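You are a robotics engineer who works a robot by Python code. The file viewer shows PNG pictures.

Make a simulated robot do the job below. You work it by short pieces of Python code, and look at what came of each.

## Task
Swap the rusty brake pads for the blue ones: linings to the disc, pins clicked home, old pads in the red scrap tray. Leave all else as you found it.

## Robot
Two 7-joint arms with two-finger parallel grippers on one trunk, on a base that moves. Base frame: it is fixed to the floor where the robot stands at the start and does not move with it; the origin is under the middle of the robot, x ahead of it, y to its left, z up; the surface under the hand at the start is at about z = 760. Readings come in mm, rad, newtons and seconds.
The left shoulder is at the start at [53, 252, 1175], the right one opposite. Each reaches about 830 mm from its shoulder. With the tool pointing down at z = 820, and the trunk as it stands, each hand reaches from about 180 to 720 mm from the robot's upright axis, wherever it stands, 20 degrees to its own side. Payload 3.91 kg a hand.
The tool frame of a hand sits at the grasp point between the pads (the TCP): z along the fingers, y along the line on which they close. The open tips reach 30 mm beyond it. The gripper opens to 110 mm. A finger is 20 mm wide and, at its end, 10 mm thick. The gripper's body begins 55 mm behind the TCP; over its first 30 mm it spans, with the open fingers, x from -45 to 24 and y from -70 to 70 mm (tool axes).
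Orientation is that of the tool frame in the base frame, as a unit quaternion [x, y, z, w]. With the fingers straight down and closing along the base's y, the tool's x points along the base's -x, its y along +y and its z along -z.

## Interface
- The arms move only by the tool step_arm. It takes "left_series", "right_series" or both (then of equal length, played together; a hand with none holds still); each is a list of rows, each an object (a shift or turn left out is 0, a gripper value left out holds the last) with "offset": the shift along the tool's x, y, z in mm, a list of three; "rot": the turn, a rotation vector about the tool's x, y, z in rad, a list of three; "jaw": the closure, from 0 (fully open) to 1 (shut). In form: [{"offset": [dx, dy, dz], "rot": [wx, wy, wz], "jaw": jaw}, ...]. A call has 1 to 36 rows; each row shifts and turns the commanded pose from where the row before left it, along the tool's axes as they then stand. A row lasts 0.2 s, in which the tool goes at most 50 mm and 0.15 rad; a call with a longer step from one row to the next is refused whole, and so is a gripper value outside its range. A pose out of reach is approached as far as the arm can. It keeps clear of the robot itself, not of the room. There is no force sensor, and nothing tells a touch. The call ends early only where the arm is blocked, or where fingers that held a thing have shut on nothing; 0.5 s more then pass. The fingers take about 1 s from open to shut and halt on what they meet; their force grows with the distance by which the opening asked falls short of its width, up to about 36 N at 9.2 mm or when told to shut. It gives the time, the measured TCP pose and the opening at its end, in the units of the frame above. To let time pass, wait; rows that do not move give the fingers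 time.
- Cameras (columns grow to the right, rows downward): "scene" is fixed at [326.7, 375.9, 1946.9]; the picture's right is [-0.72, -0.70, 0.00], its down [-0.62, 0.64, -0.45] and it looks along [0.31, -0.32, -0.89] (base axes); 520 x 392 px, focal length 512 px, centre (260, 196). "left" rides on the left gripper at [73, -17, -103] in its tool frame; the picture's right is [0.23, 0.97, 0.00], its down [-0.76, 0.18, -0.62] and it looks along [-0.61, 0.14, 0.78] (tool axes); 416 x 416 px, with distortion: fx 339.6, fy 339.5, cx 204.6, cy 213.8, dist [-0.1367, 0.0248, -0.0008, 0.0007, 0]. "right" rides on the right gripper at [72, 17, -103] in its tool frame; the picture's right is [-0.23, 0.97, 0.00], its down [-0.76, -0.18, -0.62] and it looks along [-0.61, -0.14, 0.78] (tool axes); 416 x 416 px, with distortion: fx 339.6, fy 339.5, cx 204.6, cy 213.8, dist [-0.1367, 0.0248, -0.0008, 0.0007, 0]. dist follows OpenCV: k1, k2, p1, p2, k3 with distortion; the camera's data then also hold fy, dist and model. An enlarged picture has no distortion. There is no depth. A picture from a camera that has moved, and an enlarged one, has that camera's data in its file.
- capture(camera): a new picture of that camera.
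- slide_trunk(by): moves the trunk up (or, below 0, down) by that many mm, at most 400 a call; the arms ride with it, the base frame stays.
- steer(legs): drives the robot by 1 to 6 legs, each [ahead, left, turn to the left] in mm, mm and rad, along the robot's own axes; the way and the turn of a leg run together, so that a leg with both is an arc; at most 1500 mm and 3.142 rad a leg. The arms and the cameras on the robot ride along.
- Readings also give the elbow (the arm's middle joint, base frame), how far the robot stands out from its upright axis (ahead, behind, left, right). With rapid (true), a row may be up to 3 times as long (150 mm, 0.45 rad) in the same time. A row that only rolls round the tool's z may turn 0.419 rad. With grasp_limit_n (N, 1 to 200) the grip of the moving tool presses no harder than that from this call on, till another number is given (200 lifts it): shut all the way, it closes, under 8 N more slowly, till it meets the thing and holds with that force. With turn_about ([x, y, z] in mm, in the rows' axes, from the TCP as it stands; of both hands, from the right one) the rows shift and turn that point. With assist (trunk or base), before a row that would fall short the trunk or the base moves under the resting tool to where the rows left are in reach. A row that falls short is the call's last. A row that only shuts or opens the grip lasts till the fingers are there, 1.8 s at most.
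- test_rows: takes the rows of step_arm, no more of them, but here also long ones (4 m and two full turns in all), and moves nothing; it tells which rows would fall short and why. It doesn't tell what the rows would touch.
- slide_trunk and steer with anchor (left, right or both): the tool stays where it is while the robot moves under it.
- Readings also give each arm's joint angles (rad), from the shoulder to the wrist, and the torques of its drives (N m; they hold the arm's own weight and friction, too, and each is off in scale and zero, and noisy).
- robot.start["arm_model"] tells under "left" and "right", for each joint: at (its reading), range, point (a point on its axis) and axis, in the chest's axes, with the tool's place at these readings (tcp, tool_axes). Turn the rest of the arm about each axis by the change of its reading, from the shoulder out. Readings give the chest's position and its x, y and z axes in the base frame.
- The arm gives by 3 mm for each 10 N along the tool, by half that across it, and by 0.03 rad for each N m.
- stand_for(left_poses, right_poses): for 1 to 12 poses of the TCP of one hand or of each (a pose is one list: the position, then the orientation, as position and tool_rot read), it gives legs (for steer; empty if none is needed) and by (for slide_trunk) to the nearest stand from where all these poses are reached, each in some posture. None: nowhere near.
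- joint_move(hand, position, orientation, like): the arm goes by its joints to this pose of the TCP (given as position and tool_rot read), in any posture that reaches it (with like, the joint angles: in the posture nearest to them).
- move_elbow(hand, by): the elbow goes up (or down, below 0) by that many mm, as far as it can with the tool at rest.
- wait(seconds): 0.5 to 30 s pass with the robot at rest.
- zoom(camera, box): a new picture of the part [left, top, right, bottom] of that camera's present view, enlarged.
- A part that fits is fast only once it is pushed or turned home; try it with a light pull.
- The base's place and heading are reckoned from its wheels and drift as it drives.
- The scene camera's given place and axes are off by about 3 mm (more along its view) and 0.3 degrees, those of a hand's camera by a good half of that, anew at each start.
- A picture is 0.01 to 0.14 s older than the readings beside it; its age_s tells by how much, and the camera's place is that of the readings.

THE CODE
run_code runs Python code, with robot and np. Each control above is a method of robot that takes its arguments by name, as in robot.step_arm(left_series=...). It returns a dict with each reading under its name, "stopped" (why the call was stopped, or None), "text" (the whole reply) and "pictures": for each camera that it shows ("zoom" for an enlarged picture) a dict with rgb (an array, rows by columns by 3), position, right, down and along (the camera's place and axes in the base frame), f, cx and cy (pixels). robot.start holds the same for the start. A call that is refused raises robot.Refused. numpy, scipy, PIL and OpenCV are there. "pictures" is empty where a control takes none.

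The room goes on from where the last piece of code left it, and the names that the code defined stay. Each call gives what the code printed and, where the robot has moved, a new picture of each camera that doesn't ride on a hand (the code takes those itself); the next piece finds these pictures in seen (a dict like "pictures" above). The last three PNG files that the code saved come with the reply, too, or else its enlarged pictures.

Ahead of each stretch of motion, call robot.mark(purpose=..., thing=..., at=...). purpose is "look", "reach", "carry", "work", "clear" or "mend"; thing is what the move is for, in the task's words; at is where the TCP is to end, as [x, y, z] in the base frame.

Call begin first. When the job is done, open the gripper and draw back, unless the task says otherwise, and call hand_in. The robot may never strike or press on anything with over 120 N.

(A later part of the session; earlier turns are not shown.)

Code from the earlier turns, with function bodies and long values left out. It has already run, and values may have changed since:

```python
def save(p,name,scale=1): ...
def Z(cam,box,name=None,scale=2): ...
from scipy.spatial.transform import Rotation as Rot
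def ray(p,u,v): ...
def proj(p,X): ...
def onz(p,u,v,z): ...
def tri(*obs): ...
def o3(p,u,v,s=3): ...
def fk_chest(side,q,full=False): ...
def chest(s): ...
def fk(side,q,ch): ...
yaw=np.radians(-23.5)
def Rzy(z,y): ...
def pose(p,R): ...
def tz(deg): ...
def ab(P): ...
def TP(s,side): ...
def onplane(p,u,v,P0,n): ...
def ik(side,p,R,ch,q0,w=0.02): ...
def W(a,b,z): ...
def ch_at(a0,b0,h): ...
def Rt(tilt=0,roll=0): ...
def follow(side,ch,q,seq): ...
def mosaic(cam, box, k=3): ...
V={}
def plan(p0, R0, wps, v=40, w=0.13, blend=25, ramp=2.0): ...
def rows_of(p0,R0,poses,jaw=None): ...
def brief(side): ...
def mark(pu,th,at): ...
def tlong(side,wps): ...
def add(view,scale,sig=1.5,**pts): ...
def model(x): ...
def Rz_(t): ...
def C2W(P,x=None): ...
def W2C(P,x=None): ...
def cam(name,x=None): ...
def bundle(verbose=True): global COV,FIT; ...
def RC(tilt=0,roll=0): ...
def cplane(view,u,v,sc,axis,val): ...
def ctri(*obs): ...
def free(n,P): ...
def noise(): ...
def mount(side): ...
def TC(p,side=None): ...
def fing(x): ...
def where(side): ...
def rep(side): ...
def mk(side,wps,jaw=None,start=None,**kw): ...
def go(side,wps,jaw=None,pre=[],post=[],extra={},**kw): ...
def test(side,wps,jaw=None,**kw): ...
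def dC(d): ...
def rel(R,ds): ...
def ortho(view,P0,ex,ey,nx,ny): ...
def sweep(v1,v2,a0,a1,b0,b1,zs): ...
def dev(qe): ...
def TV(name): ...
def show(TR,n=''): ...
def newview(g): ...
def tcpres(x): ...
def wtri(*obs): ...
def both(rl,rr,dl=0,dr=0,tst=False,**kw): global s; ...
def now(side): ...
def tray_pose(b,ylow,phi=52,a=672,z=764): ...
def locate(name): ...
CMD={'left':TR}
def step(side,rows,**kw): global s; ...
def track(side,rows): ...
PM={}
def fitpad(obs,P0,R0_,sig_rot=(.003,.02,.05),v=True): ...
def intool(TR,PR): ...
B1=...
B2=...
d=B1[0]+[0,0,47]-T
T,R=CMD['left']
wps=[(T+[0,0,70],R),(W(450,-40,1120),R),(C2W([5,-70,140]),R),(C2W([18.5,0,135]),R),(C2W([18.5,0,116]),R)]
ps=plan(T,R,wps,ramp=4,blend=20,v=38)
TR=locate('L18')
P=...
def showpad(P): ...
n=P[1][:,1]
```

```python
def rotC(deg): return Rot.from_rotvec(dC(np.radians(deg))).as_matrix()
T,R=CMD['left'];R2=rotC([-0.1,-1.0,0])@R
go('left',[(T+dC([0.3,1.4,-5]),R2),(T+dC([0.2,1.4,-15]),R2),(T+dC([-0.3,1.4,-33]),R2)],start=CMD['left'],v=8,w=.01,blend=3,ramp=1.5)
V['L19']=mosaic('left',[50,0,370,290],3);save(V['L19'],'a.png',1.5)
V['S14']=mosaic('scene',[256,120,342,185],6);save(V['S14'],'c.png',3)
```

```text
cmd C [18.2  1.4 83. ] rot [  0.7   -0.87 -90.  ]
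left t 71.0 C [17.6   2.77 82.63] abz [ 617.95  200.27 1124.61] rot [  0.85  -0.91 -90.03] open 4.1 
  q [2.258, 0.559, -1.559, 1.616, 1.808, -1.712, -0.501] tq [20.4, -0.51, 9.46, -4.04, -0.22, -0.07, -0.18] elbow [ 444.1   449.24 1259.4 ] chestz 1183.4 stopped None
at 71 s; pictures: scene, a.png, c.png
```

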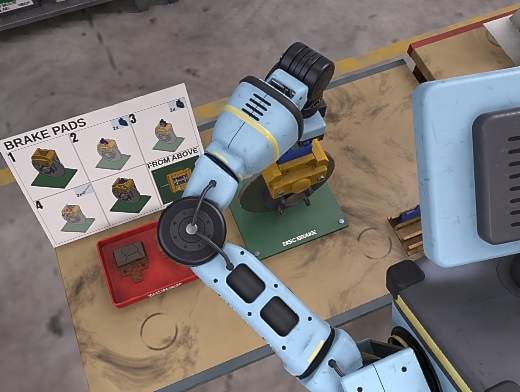

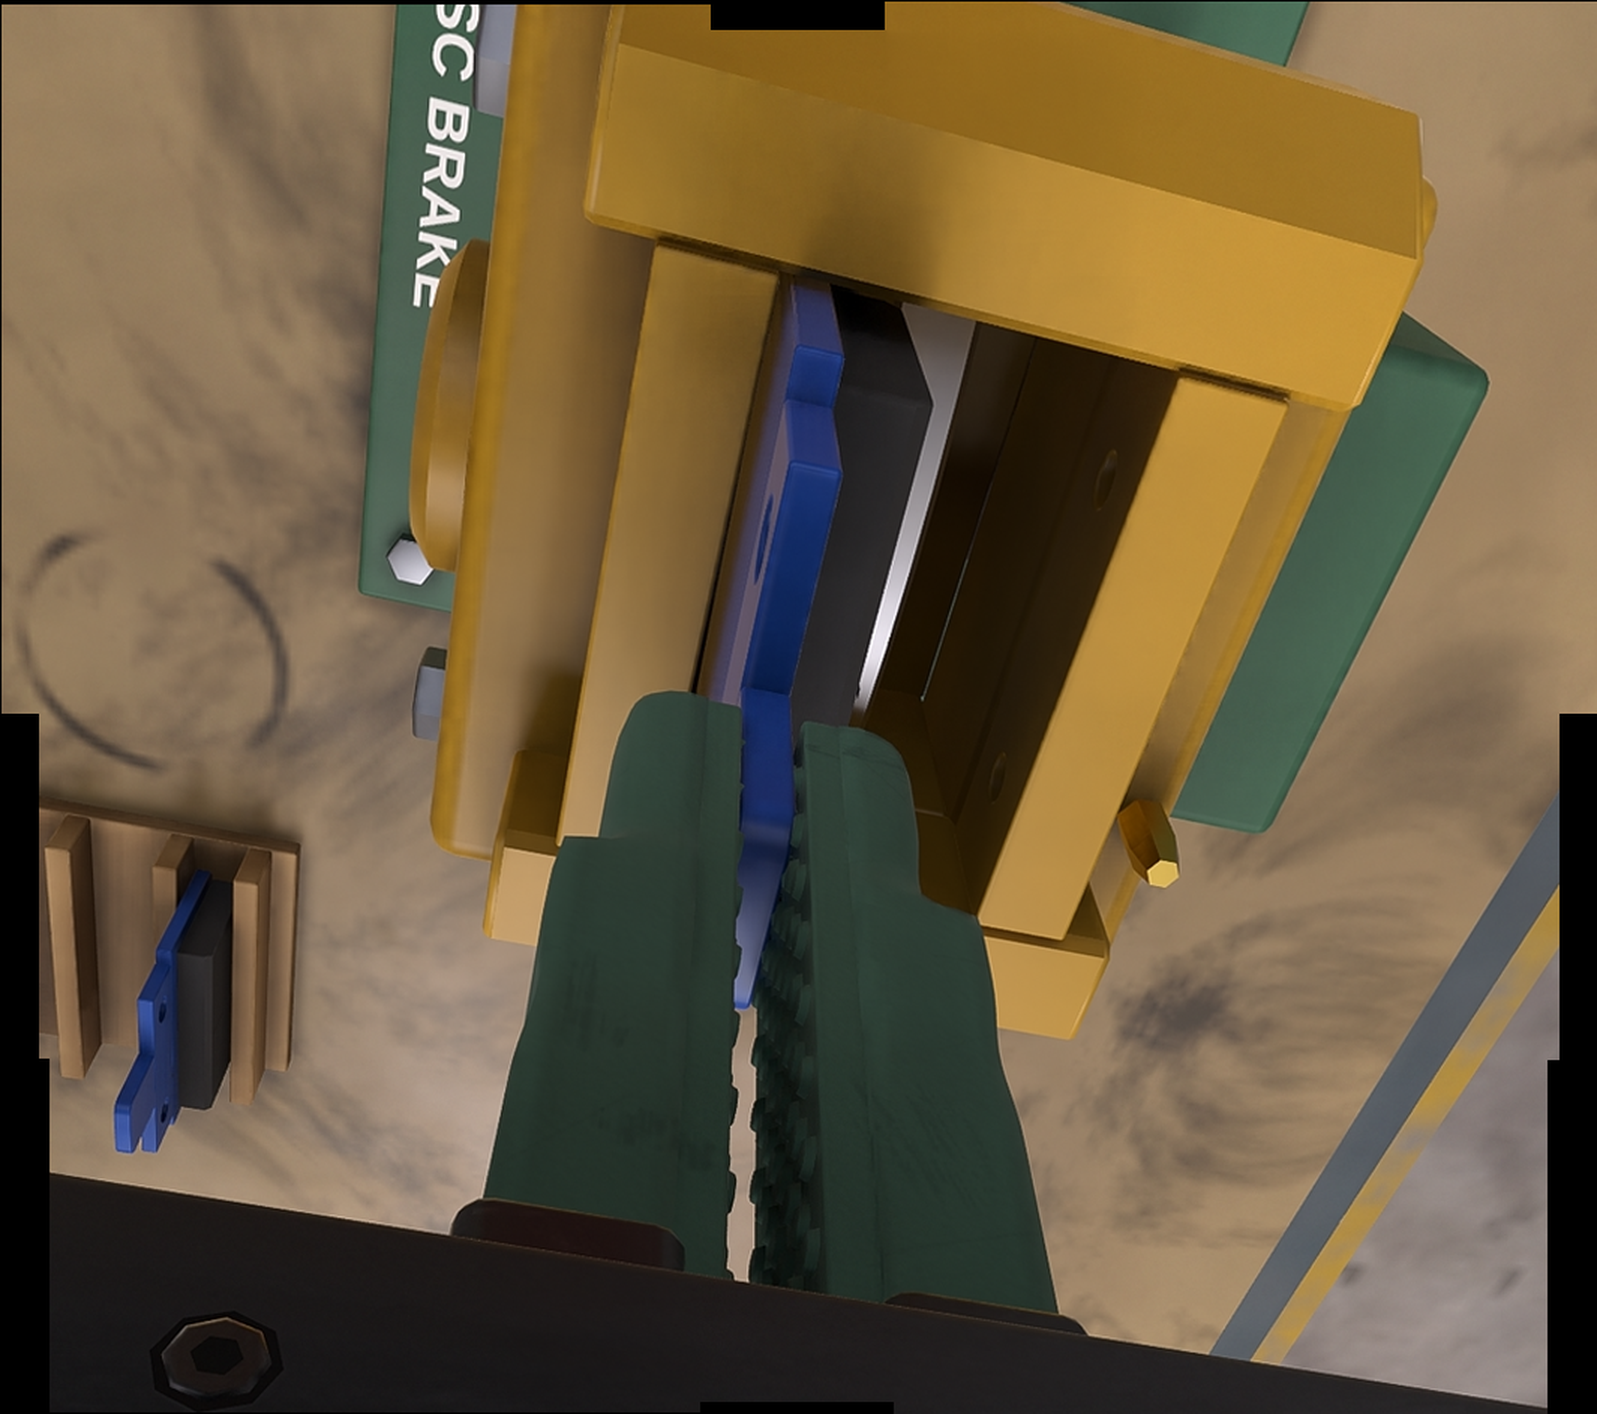

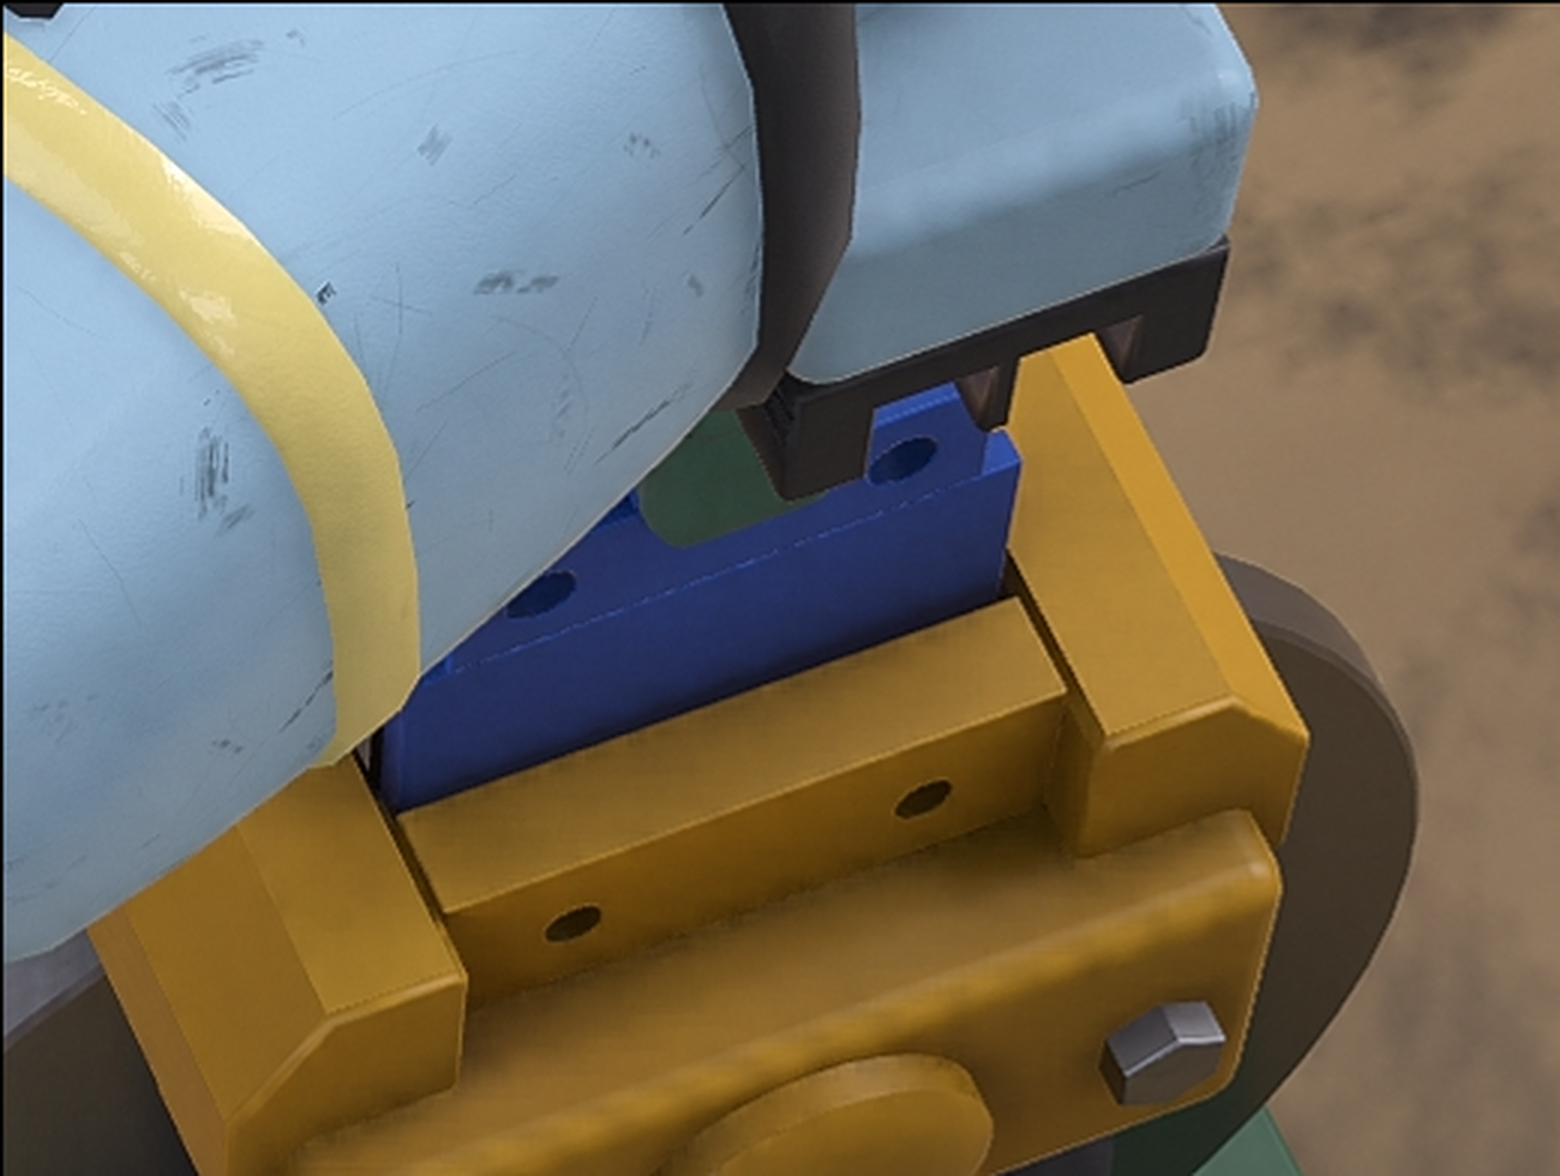

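```python
G1=intool(TR,P)
add('L19',1.5,FL=(655,246),BL=(777,276),rFL=(1180,379),rBL=(1286,404),rFR=(979,921),rBR=(1062,939),nip=(1162,872))
TR=locate('L19')
showpad((TR[0]+TR[1]@G1[0],TR[1]@G1[1]))
P=fitpad([('L19',1.5,dict(shLb=(790,460),shLf=(842,471),loLb=(797,345),loLf=(844,356),tbLb=(744,687),tbLf=(790,692),boLb=(790,244),boLf=(824,252))),('S14',3,dict(hoLb=(541,594),hoRb=(903,460),loRb=(1021,461)))],C2W([17,0,35]),Rz_(yaw+FIT['cyaw']),sig_rot=(.01,.02,.004))
showpad(P)
# disc: top edges seen in two hand views from different sides
for vw,sc,uvs in (('L13',1.5,[(521,540),(603,550),(513,540)]),('L10',1.5,[(872,610),(945,620)]),('L15',1.2,[(480,370),(524,375)]),('L18',1.5,[(895,290),(955,320),(853,280)])):
    for uv in uvs: print(vw,cplane(vw,*uv,sc,2,-28),cplane(vw,*uv,sc,2,-32))
print(cplane('S12',500,450,2,0,32.2),cplane('S12',478,410,2,0,42.3))
```

```text
[ 1.   0.3  0.3  0.4 -0.8 -1.5  0.6 -0.2 -3.   1.1  0.1 -0.1  0.3  0.1]
L19 C [17.29  2.64 82.63] rot [  0.83  -0.91 -90.05]
pad holes [17.94  0.29 35.14] bottom [ 17.86   0.33 -22.86] rot [0.04 0.08 0.94]
[ 0.8  0.5  0.2  0.7  0.3 -0.3  0.2 -0.4 -1.3 -1.3 -0.6  1.5 -1.7  0.5  0.8  1.2 -0.9 -0.7 -0.7  0.9 -0.8  0.8  0.  -0.4  3.3] sd [0.09 0.16 0.38 0.13 0.15 0.18]
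pad holes [17.71  0.55 36.16] bottom [ 18.22   0.56 -21.83] rot [ 0.01 -0.5   0.76]
L13 [ 32.23  -4.35 -28.  ] [ 31.9  -5.9 -32. ]
L13 [ 42.67  -3.21 -28.  ] [ 42.56  -4.73 -32.  ]
L13 [ 31.23  -4.59 -28.  ] [ 30.88  -6.14 -32.  ]
L10 [ 32.39  -1.16 -28.  ] [ 33.02  -2.69 -32.  ]
L10 [ 42.21  -0.35 -28.  ] [ 43.04  -1.86 -32.  ]
L15 [ 33.03  -9.76 -28.  ] [ 32.92 -11.04 -32.  ]
L15 [ 41.88  -8.73 -28.  ] [ 41.91 -10.   -32.  ]
L18 [ 32.38  27.34 -28.  ] [ 32.86  26.61 -32.  ]
L18 [ 42.21  25.41 -28.  ] [ 42.85  24.65 -32.  ]
L18 [ 26.    27.25 -28.  ] [ 26.39  26.52 -32.  ]
[ 32.2   -1.48 -23.55] [ 42.3   -1.84 -25.77]
at 71 s; pictures: none, as the robot has not moved
```

```python
step('left',rel(CMD['left'][1],[[-0.9,-0.4,-2]]+[[0,0,-d] for d in (4,7,9,9,8,6,3,1.3)]))
V['L20']=mosaic('left',[50,0,370,290],3);save(V['L20'],'a.png',1.5)
```

```text
cmd C [17.3  1.  33.7] rot [  0.7   -0.87 -90.  ]
left t 73.1 C [16.35  1.84 33.23] abz [ 616.7   199.35 1075.2 ] rot [  0.94  -0.9  -90.04] open 4.1 
  q [2.203, 0.578, -1.613, 1.674, 1.754, -1.627, -0.48] tq [19.13, -0.69, 8.19, -3.46, -0.19, 0.09, -0.07] elbow [ 447.29  458.7  1243.9 ] chestz 1181.7 stopped None
at 73 s; pictures: scene, a.png
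```

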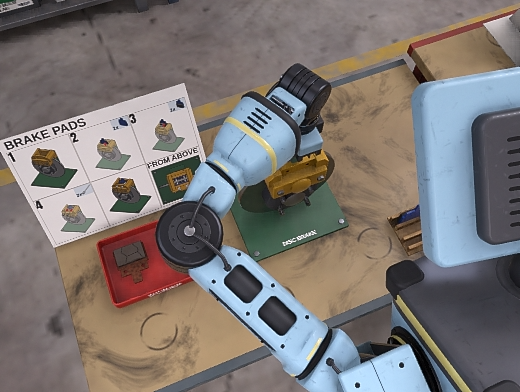

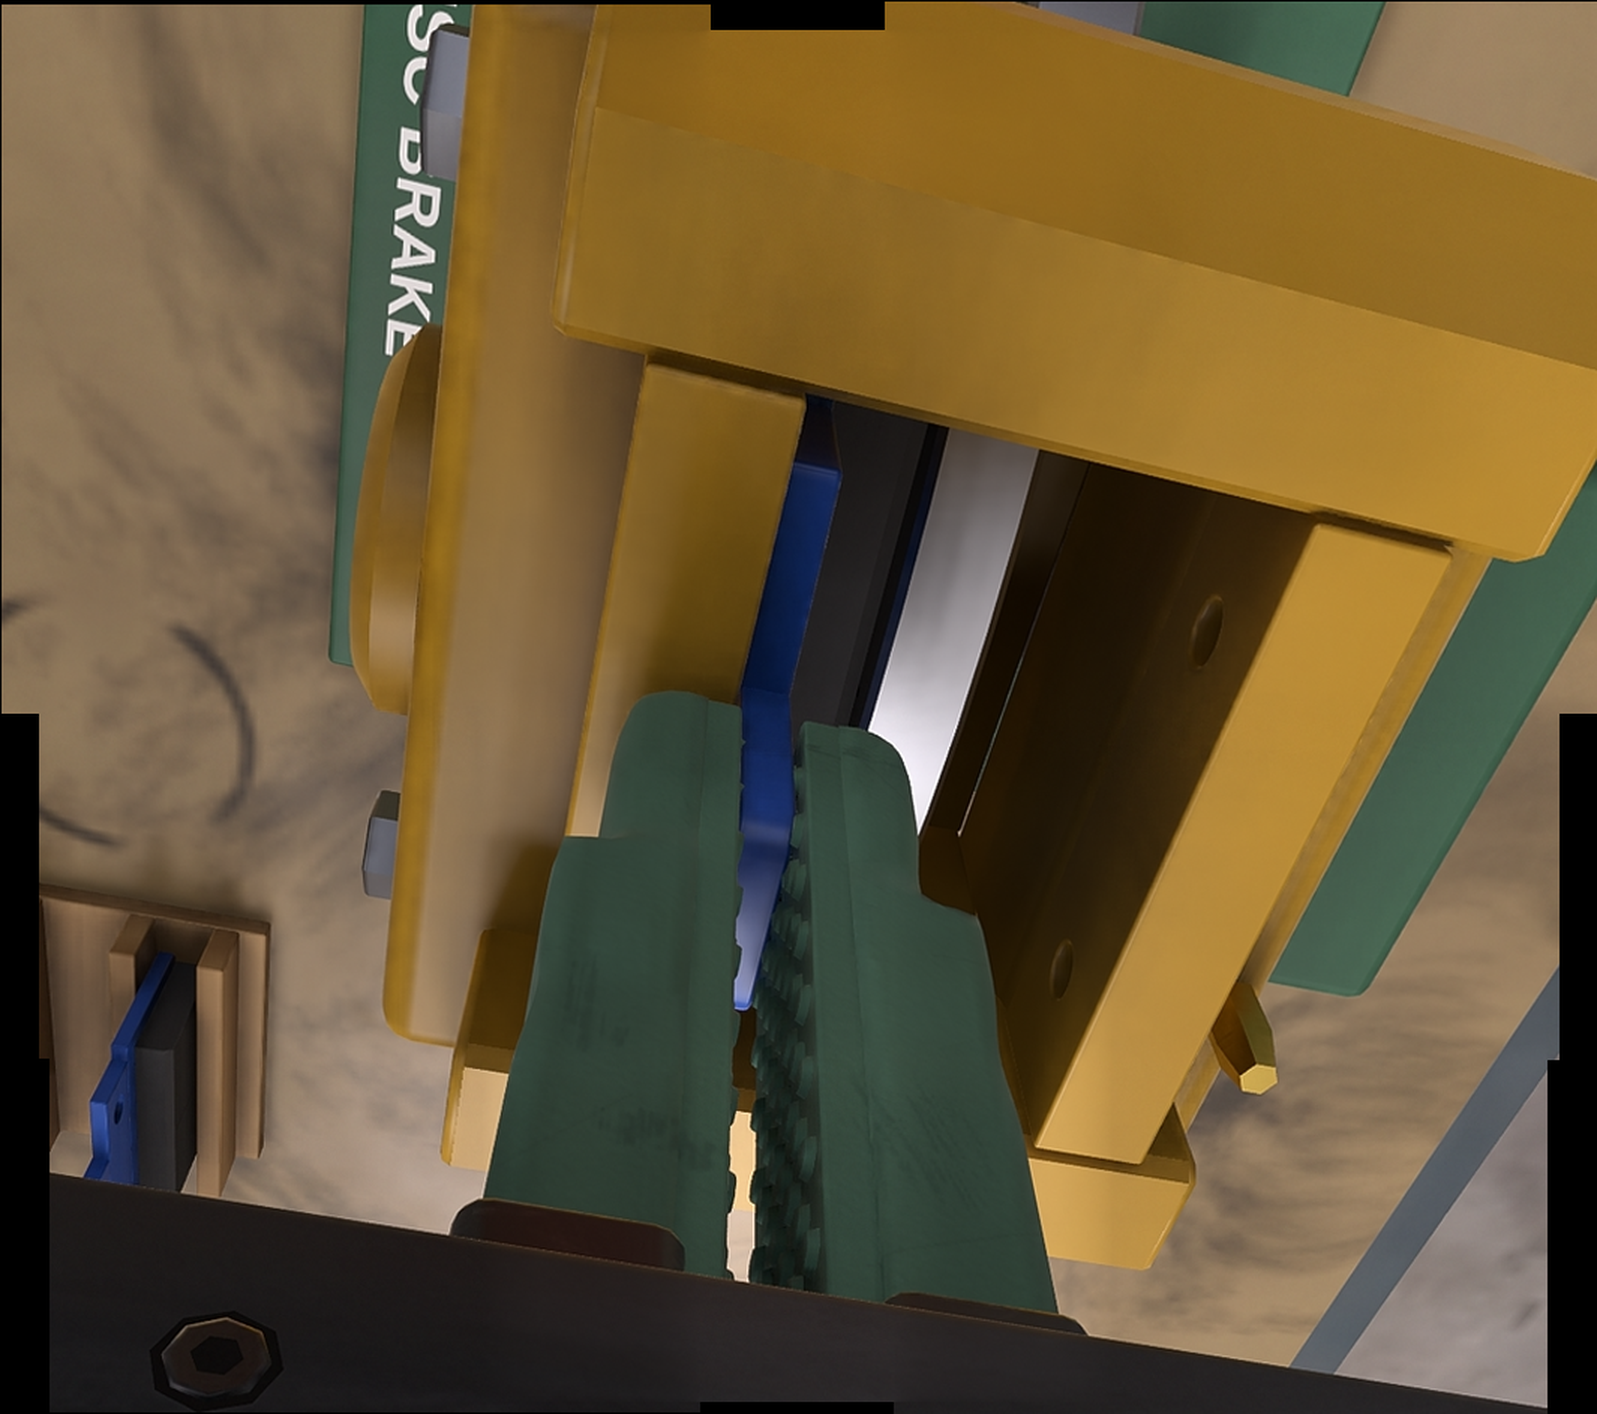

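```python
add('L20',1.5,FL=(646,363),BL=(806,401),rFL=(1317,523),rBL=(1452,554),rFR=(1035,1144),rBR=(1141,1164),nip=(1258,1078))
TR=locate('L20')
showpad((TR[0]+TR[1]@G1[0],TR[1]@G1[1]))
print('shoulder now',cplane('L20',842,471,1.5,2,-3.9),'old pad was',cplane('L10',850,371,1.5,2,-3.9),cplane('L11',686,351,1.2,2,-3.9))
B2b=fitpad([('L17',1.5,dict(shLb=(1416,609),shLf=(1459,619),shRb=(1157,1119),shRf=(1193,1125),hoLb=(1335,669),hoRb=(1173,1001),loLb=(1373,487),loLf=(1413,497),loRb=(1112,1050)))],W(481,-81,829),Rz_(yaw))
print(ab(B2b[0]),ab(TC(V['L17'])[0]),ab(B2[0]),ab(TC(V['L16'])[0]))
```

```text
[ 0.9  0.4 -1.1 -0.1 -0.  -0.5  0.6  0.3 -0.1  1.6 -0.6 -0.5  0.1 -0.8]
L20 C [16.34  1.77 33.41] rot [  0.93  -0.9  -90.04]
pad holes [ 17.04  -0.52 -14.08] bottom [ 17.02  -0.41 -72.08] rot [0.11 0.02 0.96]
shoulder now [18.67 32.42 -3.9 ] old pad was [19.54 32.75 -3.9 ] [19.32 32.78 -3.9 ]
[-0.2 -0.8  1.  -0.5  0.1  0.3  0.3  0.5 -1.3 -0.3 -0.3 -0.1 -0.4  0.8  0.6  0.9  0.1 -0.7  0.5  0.2 -0.1] sd [0.11 0.2  0.33 0.15 0.38 0.14]
[481.38 -81.64 829.04] [420.95 -79.34 875.84] [481.01 -80.95 827.6 ] [421.58 -80.45 909.32]
at 73 s; pictures: none, as the robot has not moved
```

```python
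T,R=CMD['left']
wps=[(T+[0,0,55],RC(0,90)),(C2W([-25,-110,85]),RC(0,90)),(W(485,-75,1020),RC(0,90)),(W(481.8,-82.6,909),RC(0,90))]
rows=mk('left',wps,ramp=3.5,blend=20,start=CMD['left'])
for p,_ in plan(T,R,wps,ramp=3.5,blend=20): print(W2C(p)-[0,0,30])
tx=robot.test_rows(left_series=rows)['text'];print(len(rows),tx)
assert 'every row' in tx
mark('clear','first blue pad',T+[0,0,55])
step('left',[{'jaw':1-23/110}])
mark('reach','second blue pad',W(481.2,-81.3,875.5))
step('left',rows)
V['L21']=mosaic('left',[50,0,370,290],3);save(V['L21'],'a.png',1.5)
V['S15']=mosaic('scene',[250,120,336,185],6);save(V['S15'],'c.png',2)
```

```text
[17.3   1.    9.38]
[17.3   1.   26.43]
[16.47 -1.17 52.44]
[  4.54 -32.5   57.58]
[ -9.6  -69.59  56.35]
[ -23.89 -106.27   53.97]
[ -40.08 -137.53   36.93]
[ -56.64 -167.76   17.1 ]
[ -73.2  -197.98   -2.74]
[ -89.75 -228.21  -22.57]
[-106.28 -258.37  -42.45]
[-114.86 -274.38  -72.5 ]
[-116.01 -277.13 -112.07]
[-116.82 -279.07 -140.35]
[-117.3  -280.24 -157.32]
[-117.47 -280.62 -162.98]
16 every row is in reach
cmd C [17.3  1.  33.7] rot [  0.7   -0.87 -90.  ]
left t 73.7 C [15.42  0.44 32.21] abz [ 615.76  197.95 1074.19] rot [  0.95  -0.85 -90.04] open 23.5 
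  q [2.201, 0.578, -1.613, 1.674, 1.752, -1.625, -0.48] tq [18.87, 0.52, 8.27, -3.09, -0.18, 0.03, -0.09] elbow [ 449.19  457.35 1238.  ] chestz 1181.6 stopped None
cmd C [-117.47 -280.62 -132.98] rot [ -0.   0. -90.]
left t 77.3 C [-119.12 -279.67 -134.1 ] abz [480.15 -81.64 907.88] rot [  0.18  -0.14 -90.01] open 23.5 
  q [1.986, -0.166, -1.815, 1.527, 1.595, -1.326, 0.112] tq [16.84, 0.51, 8.63, -1.73, -0.26, 0.05, -0.02] elbow [ 486.99  219.93 1171.3 ] chestz 1181.9 stopped None
at 77 s; pictures: scene, a.png, c.png
```

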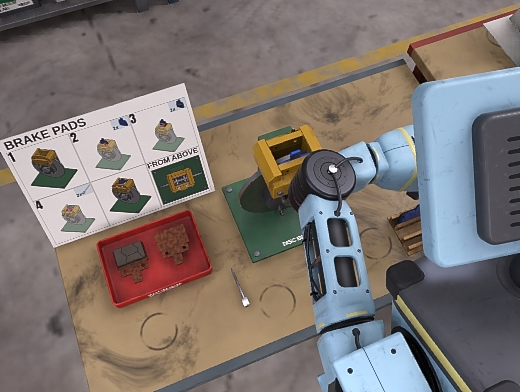

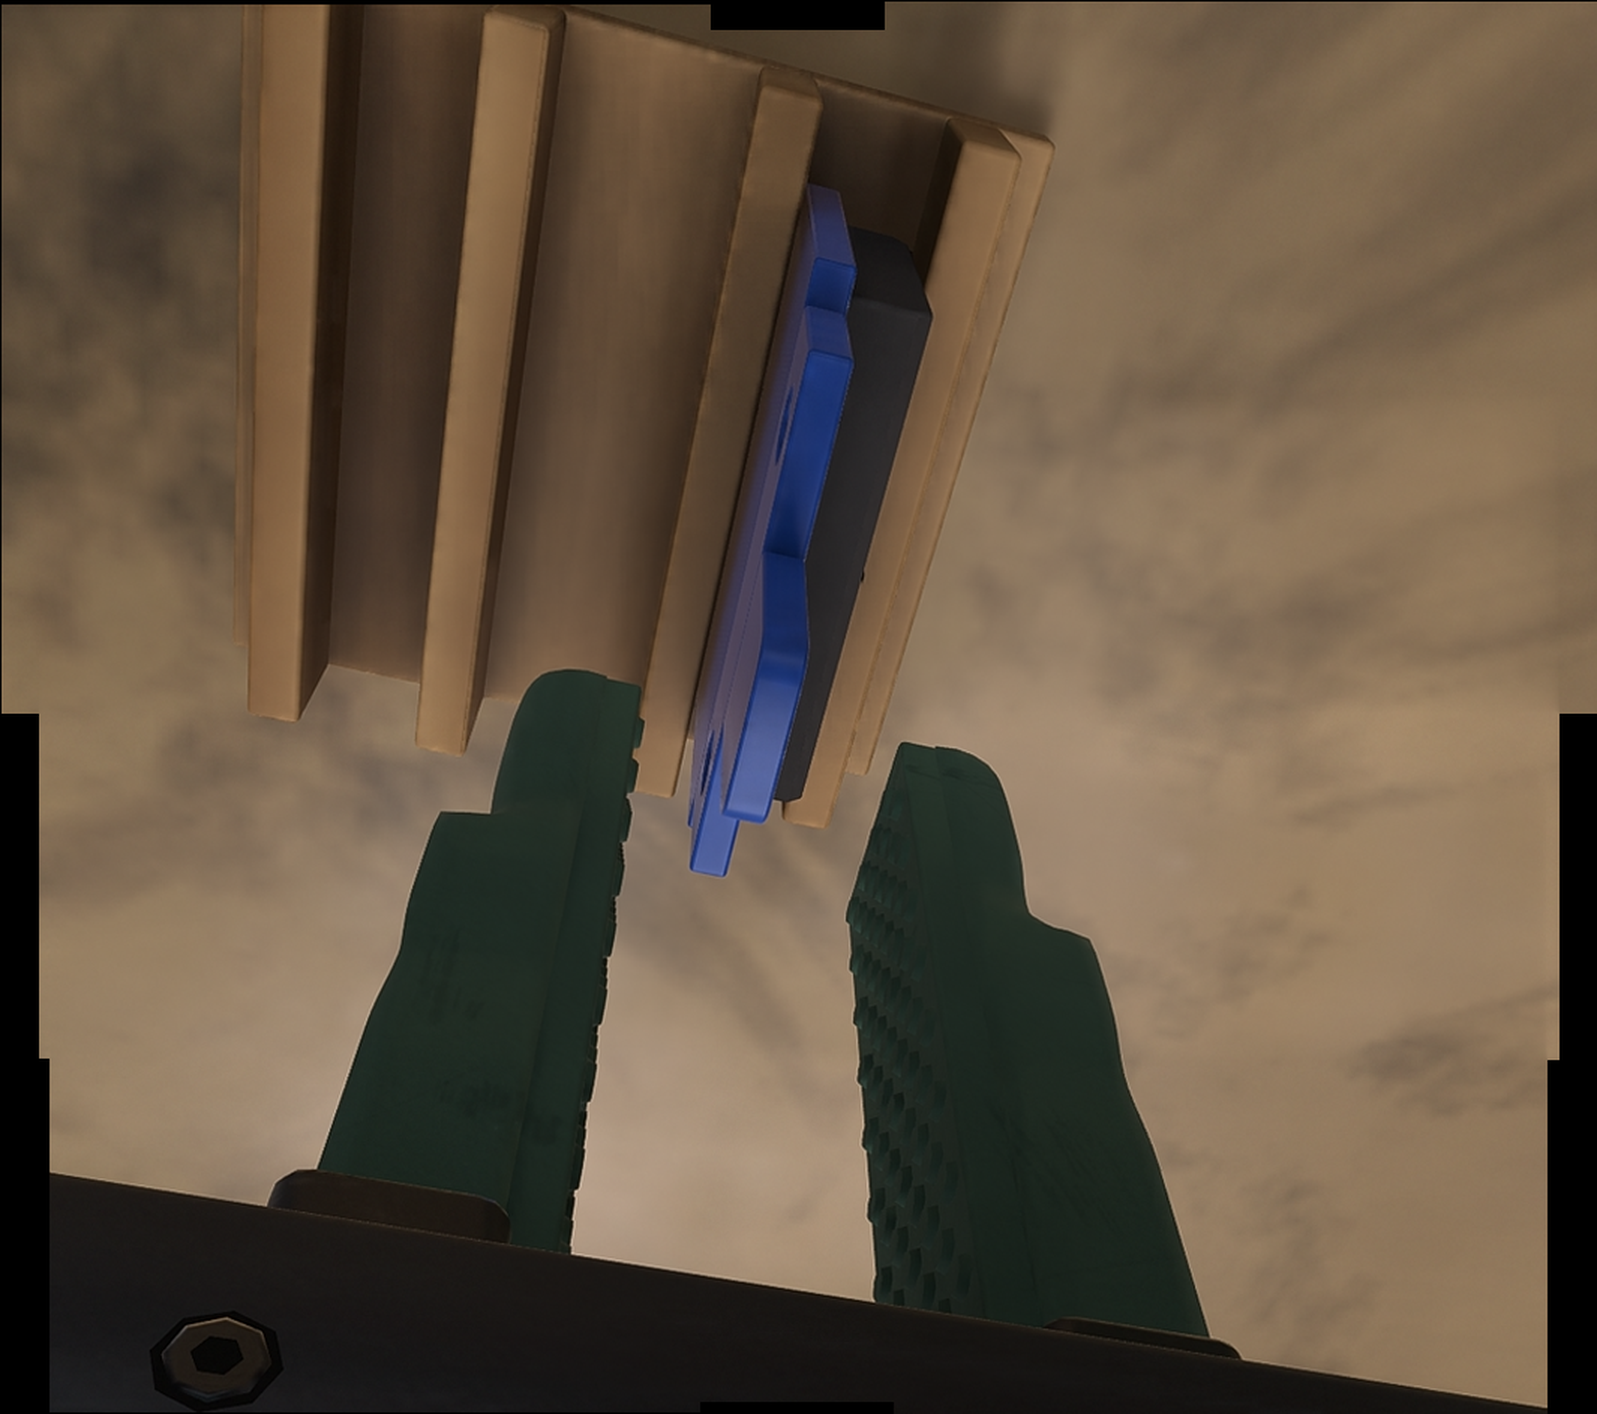

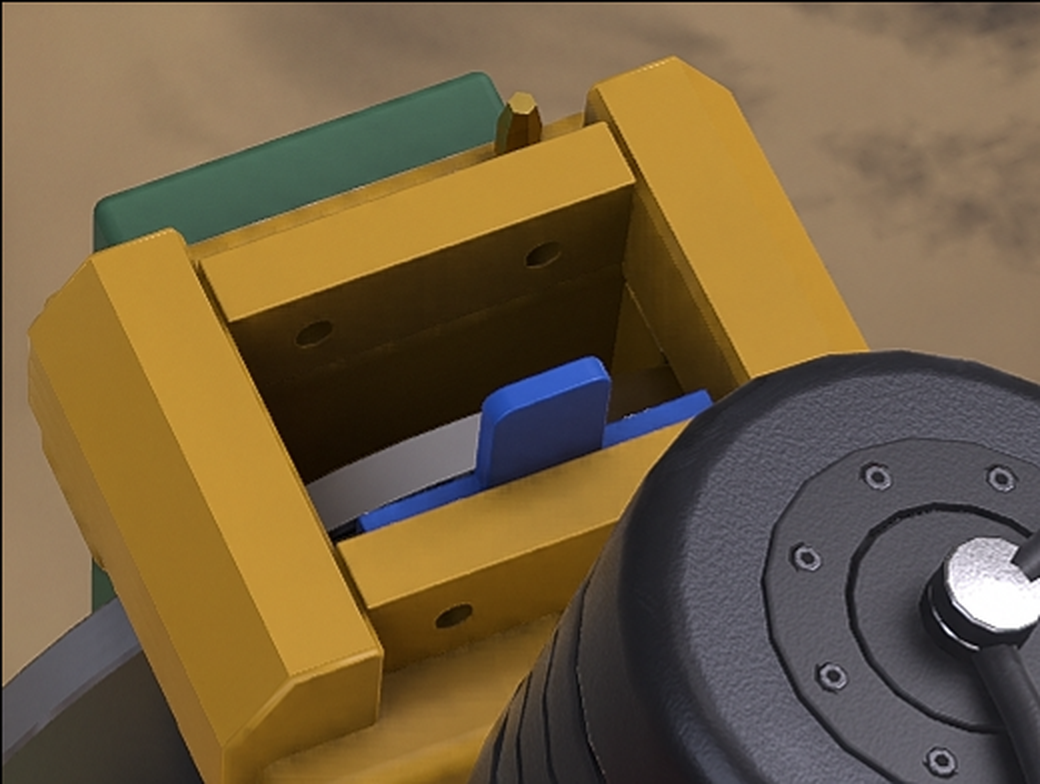

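```python
B2=fitpad([('L21',1.5,dict(shLb=(808,349),shLf=(853,359),shRb=(690,873),shRf=(726,878),loLb=(814,257),loLf=(857,267),tbLb=(764,552),tbLf=(805,559),boLb=(807,183),boLf=(840,191)))],W(481,-81,829),Rz_(yaw))
T,R=TC(V['L21']);d=B2[0]+[0,0,47.3]-T;print(ab(B2[0]),ab(d))
assert np.linalg.norm(d[:2])<4
mark('reach','second blue pad',B2[0]+[0,0,47])
go('left',[(CMD['left'][0]+d,RC(0,90))],start=CMD['left'],v=16,post=[{'jaw':1}])
V['L22']=mosaic('left',[50,0,370,290],3);save(V['L22'],'a.png',1.5)
T,R=CMD['left'];RF=rotC([0,0.9,0])@RC(0,-90)
wps=[(T+[0,0,55],R),(W(520,-30,1120),RC(0,10)),(C2W([35,-75,146]),RC(0,-70)),(C2W([57,-10,140]),RF),(C2W([57.5,0,116]),RF)]
kw=dict(ramp=3.5,blend=18,v=38,w=.14)
for p,Rr in plan(T,R,wps,**kw): print(W2C(p)-[0,0,106],ab(Rr[:,0]))
test('left',wps,start=CMD['left'],**kw)
```

```text
[ 0.8 -0.2 -0.2  0.1  0.4 -0.2 -0.1  1.   0.9 -0.2 -0.9 -0.1 -0.2 -1.2 -0.6  0.2 -0.3  0.2 -0.   0.6  1.2 -0.1 -0. ] sd [0.07 0.13 0.41 0.11 0.15 0.15]
[480.94 -81.96 829.64] [  1.5    0.13 -30.71]
cmd C [-115.97 -280.49 -163.69] rot [ -0.   0. -90.]
left t 78.9 C [-117.96 -279.62 -164.95] abz [481.31 -81.59 877.03] rot [  0.17  -0.09 -90.03] open 4.6 
  q [1.93, -0.175, -1.855, 1.494, 1.548, -1.293, 0.101] tq [18.07, -0.03, 8.47, -2.07, -0.22, 0.15, -0.11] elbow [ 482.7   215.01 1152.7 ] chestz 1181.9 stopped None
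[-115.97 -280.49 -264.47] [0. 1. 0.]
[-115.97 -280.49 -248.82] [0. 1. 0.]
[-115.88 -280.37 -223.18] [0. 1. 0.]
[-113.23 -276.54 -200.66] [-0.1   0.99  0.  ]
[-109.71 -271.47 -182.66] [-0.23  0.97  0.  ]
[-106.19 -266.39 -164.67] [-0.36  0.93  0.  ]
[-102.67 -261.32 -146.67] [-0.48  0.88  0.  ]
[ -99.15 -256.25 -128.68] [-0.6  0.8  0. ]
[ -95.64 -251.18 -110.69] [-0.7   0.72  0.  ]
[ -92.12 -246.11  -92.69] [-0.79  0.61  0.  ]
[ -88.6  -241.04  -74.7 ] [-0.86  0.5   0.  ]
[ -85.08 -235.97  -56.7 ] [-0.92  0.38  0.  ]
[ -81.56 -230.9   -38.71] [-0.97  0.26  0.  ]
[ -74.98 -221.89  -25.39] [-0.99  0.12  0.  ]
[ -63.99 -207.2   -18.78] [-1.   -0.01  0.  ]
[ -52.95 -192.47  -12.23] [-0.99 -0.14  0.  ]
[ -41.92 -177.73   -5.68] [-0.96 -0.28  0.  ]
[ -30.89 -163.      0.87] [-0.92 -0.4  -0.  ]
[ -19.86 -148.27    7.42] [-0.85 -0.52 -0.  ]
[  -8.83 -133.53   13.97] [-0.78 -0.63 -0.  ]
[   2.2  -118.8    20.52] [-0.68 -0.73 -0.  ]
[  13.24 -104.07   27.08] [-0.58 -0.81 -0.  ]
[ 24.27 -89.33  33.63] [-0.47 -0.89 -0.  ]
[ 35.01 -73.46  39.19] [-0.34 -0.94  0.  ]
[ 43.69 -49.33  37.63] [-0.21 -0.98  0.  ]
[ 52.14 -24.35  35.31] [-0.08 -1.    0.  ]
[56.77 -8.5  27.92] [-0.01 -1.    0.  ]
[57.4  -2.01 14.8 ] [-0. -1.  0.]
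[57.5  0.  10. ] [-0. -1.  0.]
29 every row is in reach
at 79 s; pictures: scene, a.png
```

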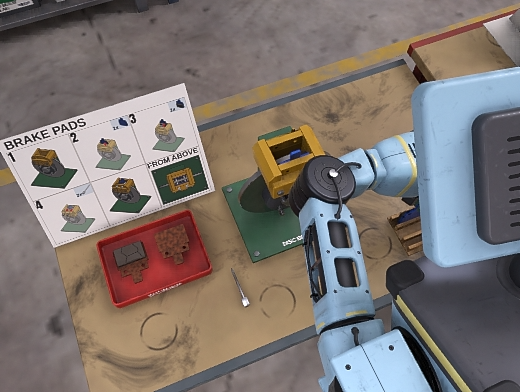

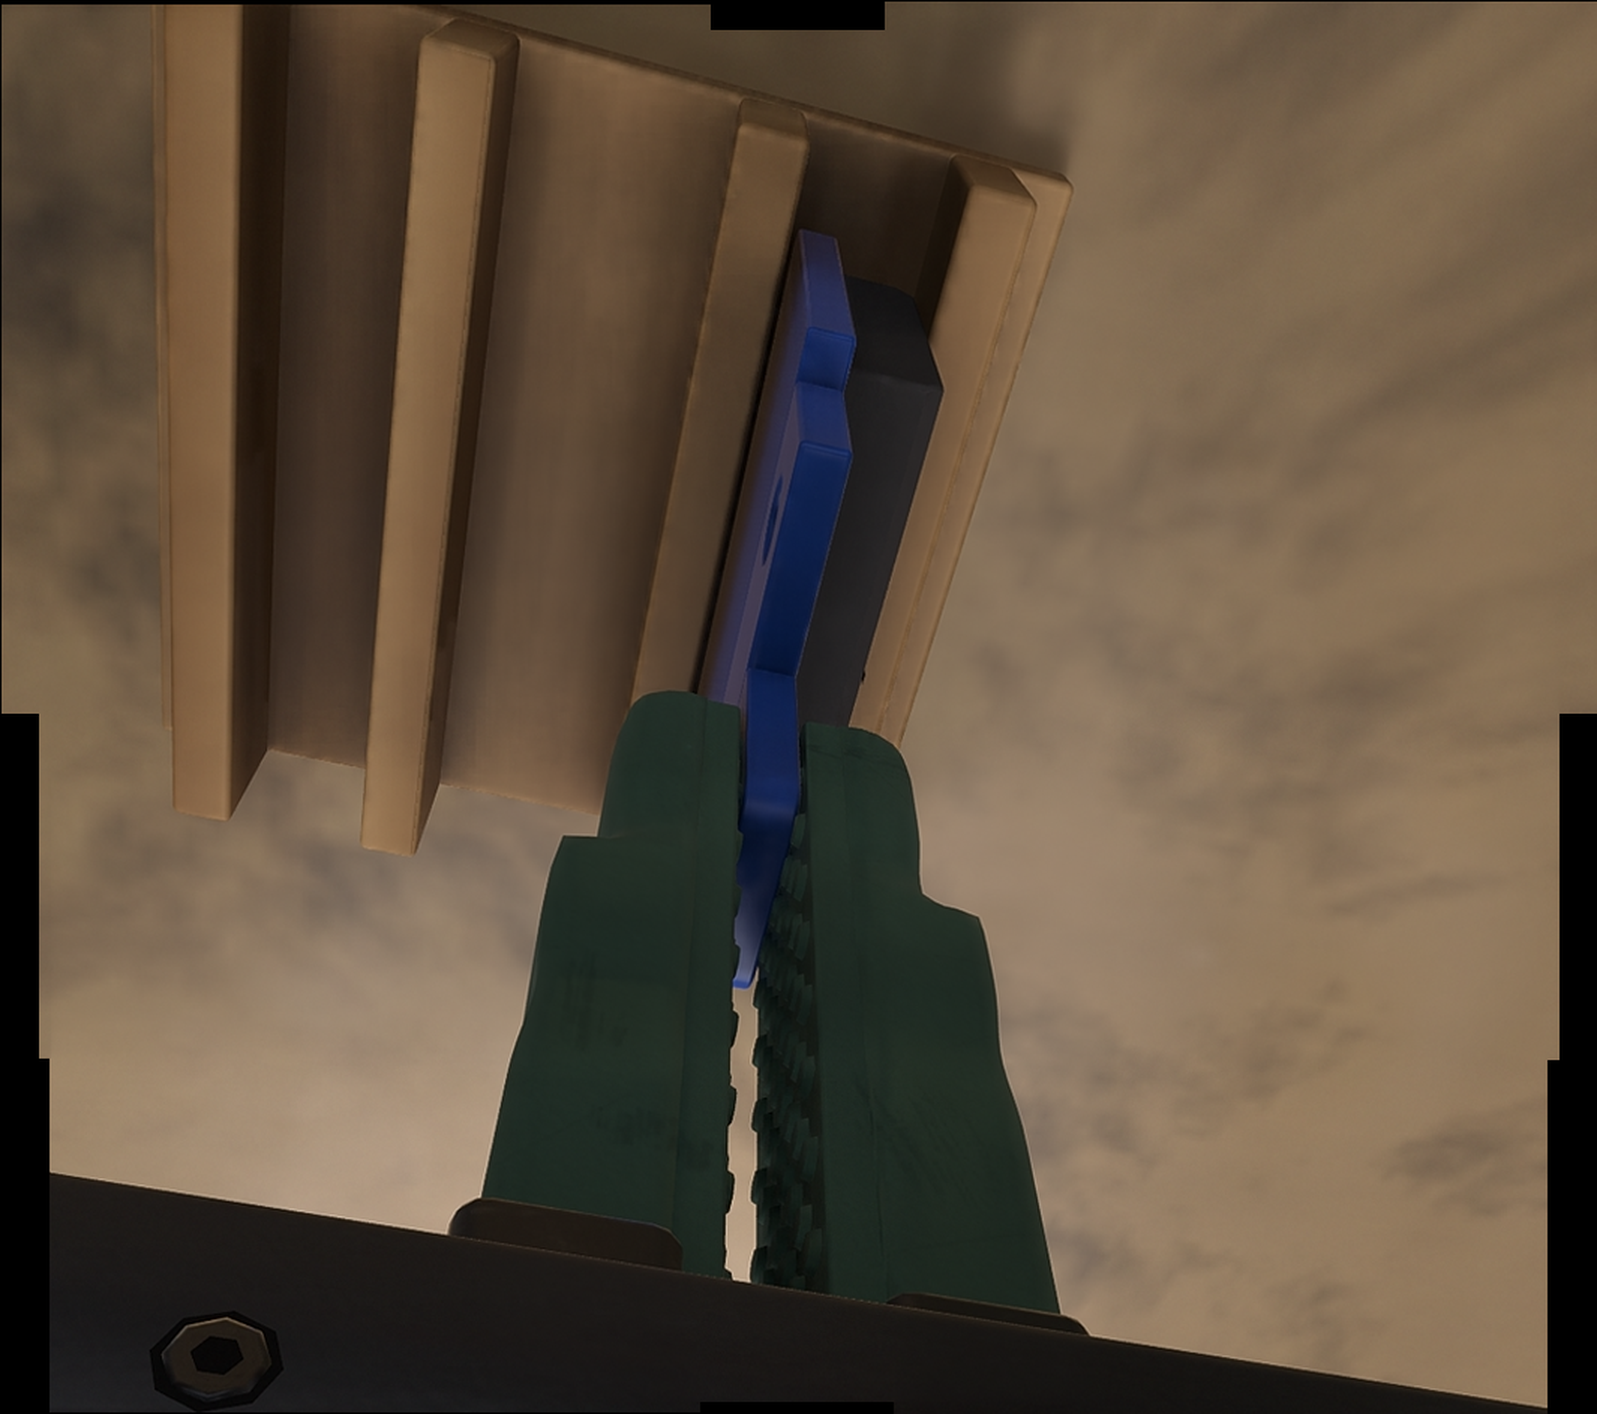

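```python
mark('carry','second blue pad',C2W([57.4,0,33.5]))
go('left',wps,start=CMD['left'],**kw)
V['L23']=mosaic('left',[50,0,370,290],3);save(V['L23'],'a.png',1.5)
V['S16']=mosaic('scene',[250,110,336,175],6);save(V['S16'],'c.png',3)
```

```text
cmd C [ 57.5  -0.  116. ] rot [ 0.71  0.7  90.  ]
left t 85.1 C [ 56.43  -0.68 115.78] abz [ 656.76  196.67 1157.76] rot [ 0.74  0.35 89.77] open 4.5 
  q [2.489, 0.417, -1.874, 1.342, 2.051, -1.618, 2.421] tq [20.79, 0.24, 8.41, -5.23, -0.09, -0.04, -0.09] elbow [ 436.27  409.31 1323.2 ] chestz 1182.1 stopped None
at 85 s; pictures: scene, a.png, c.png
```

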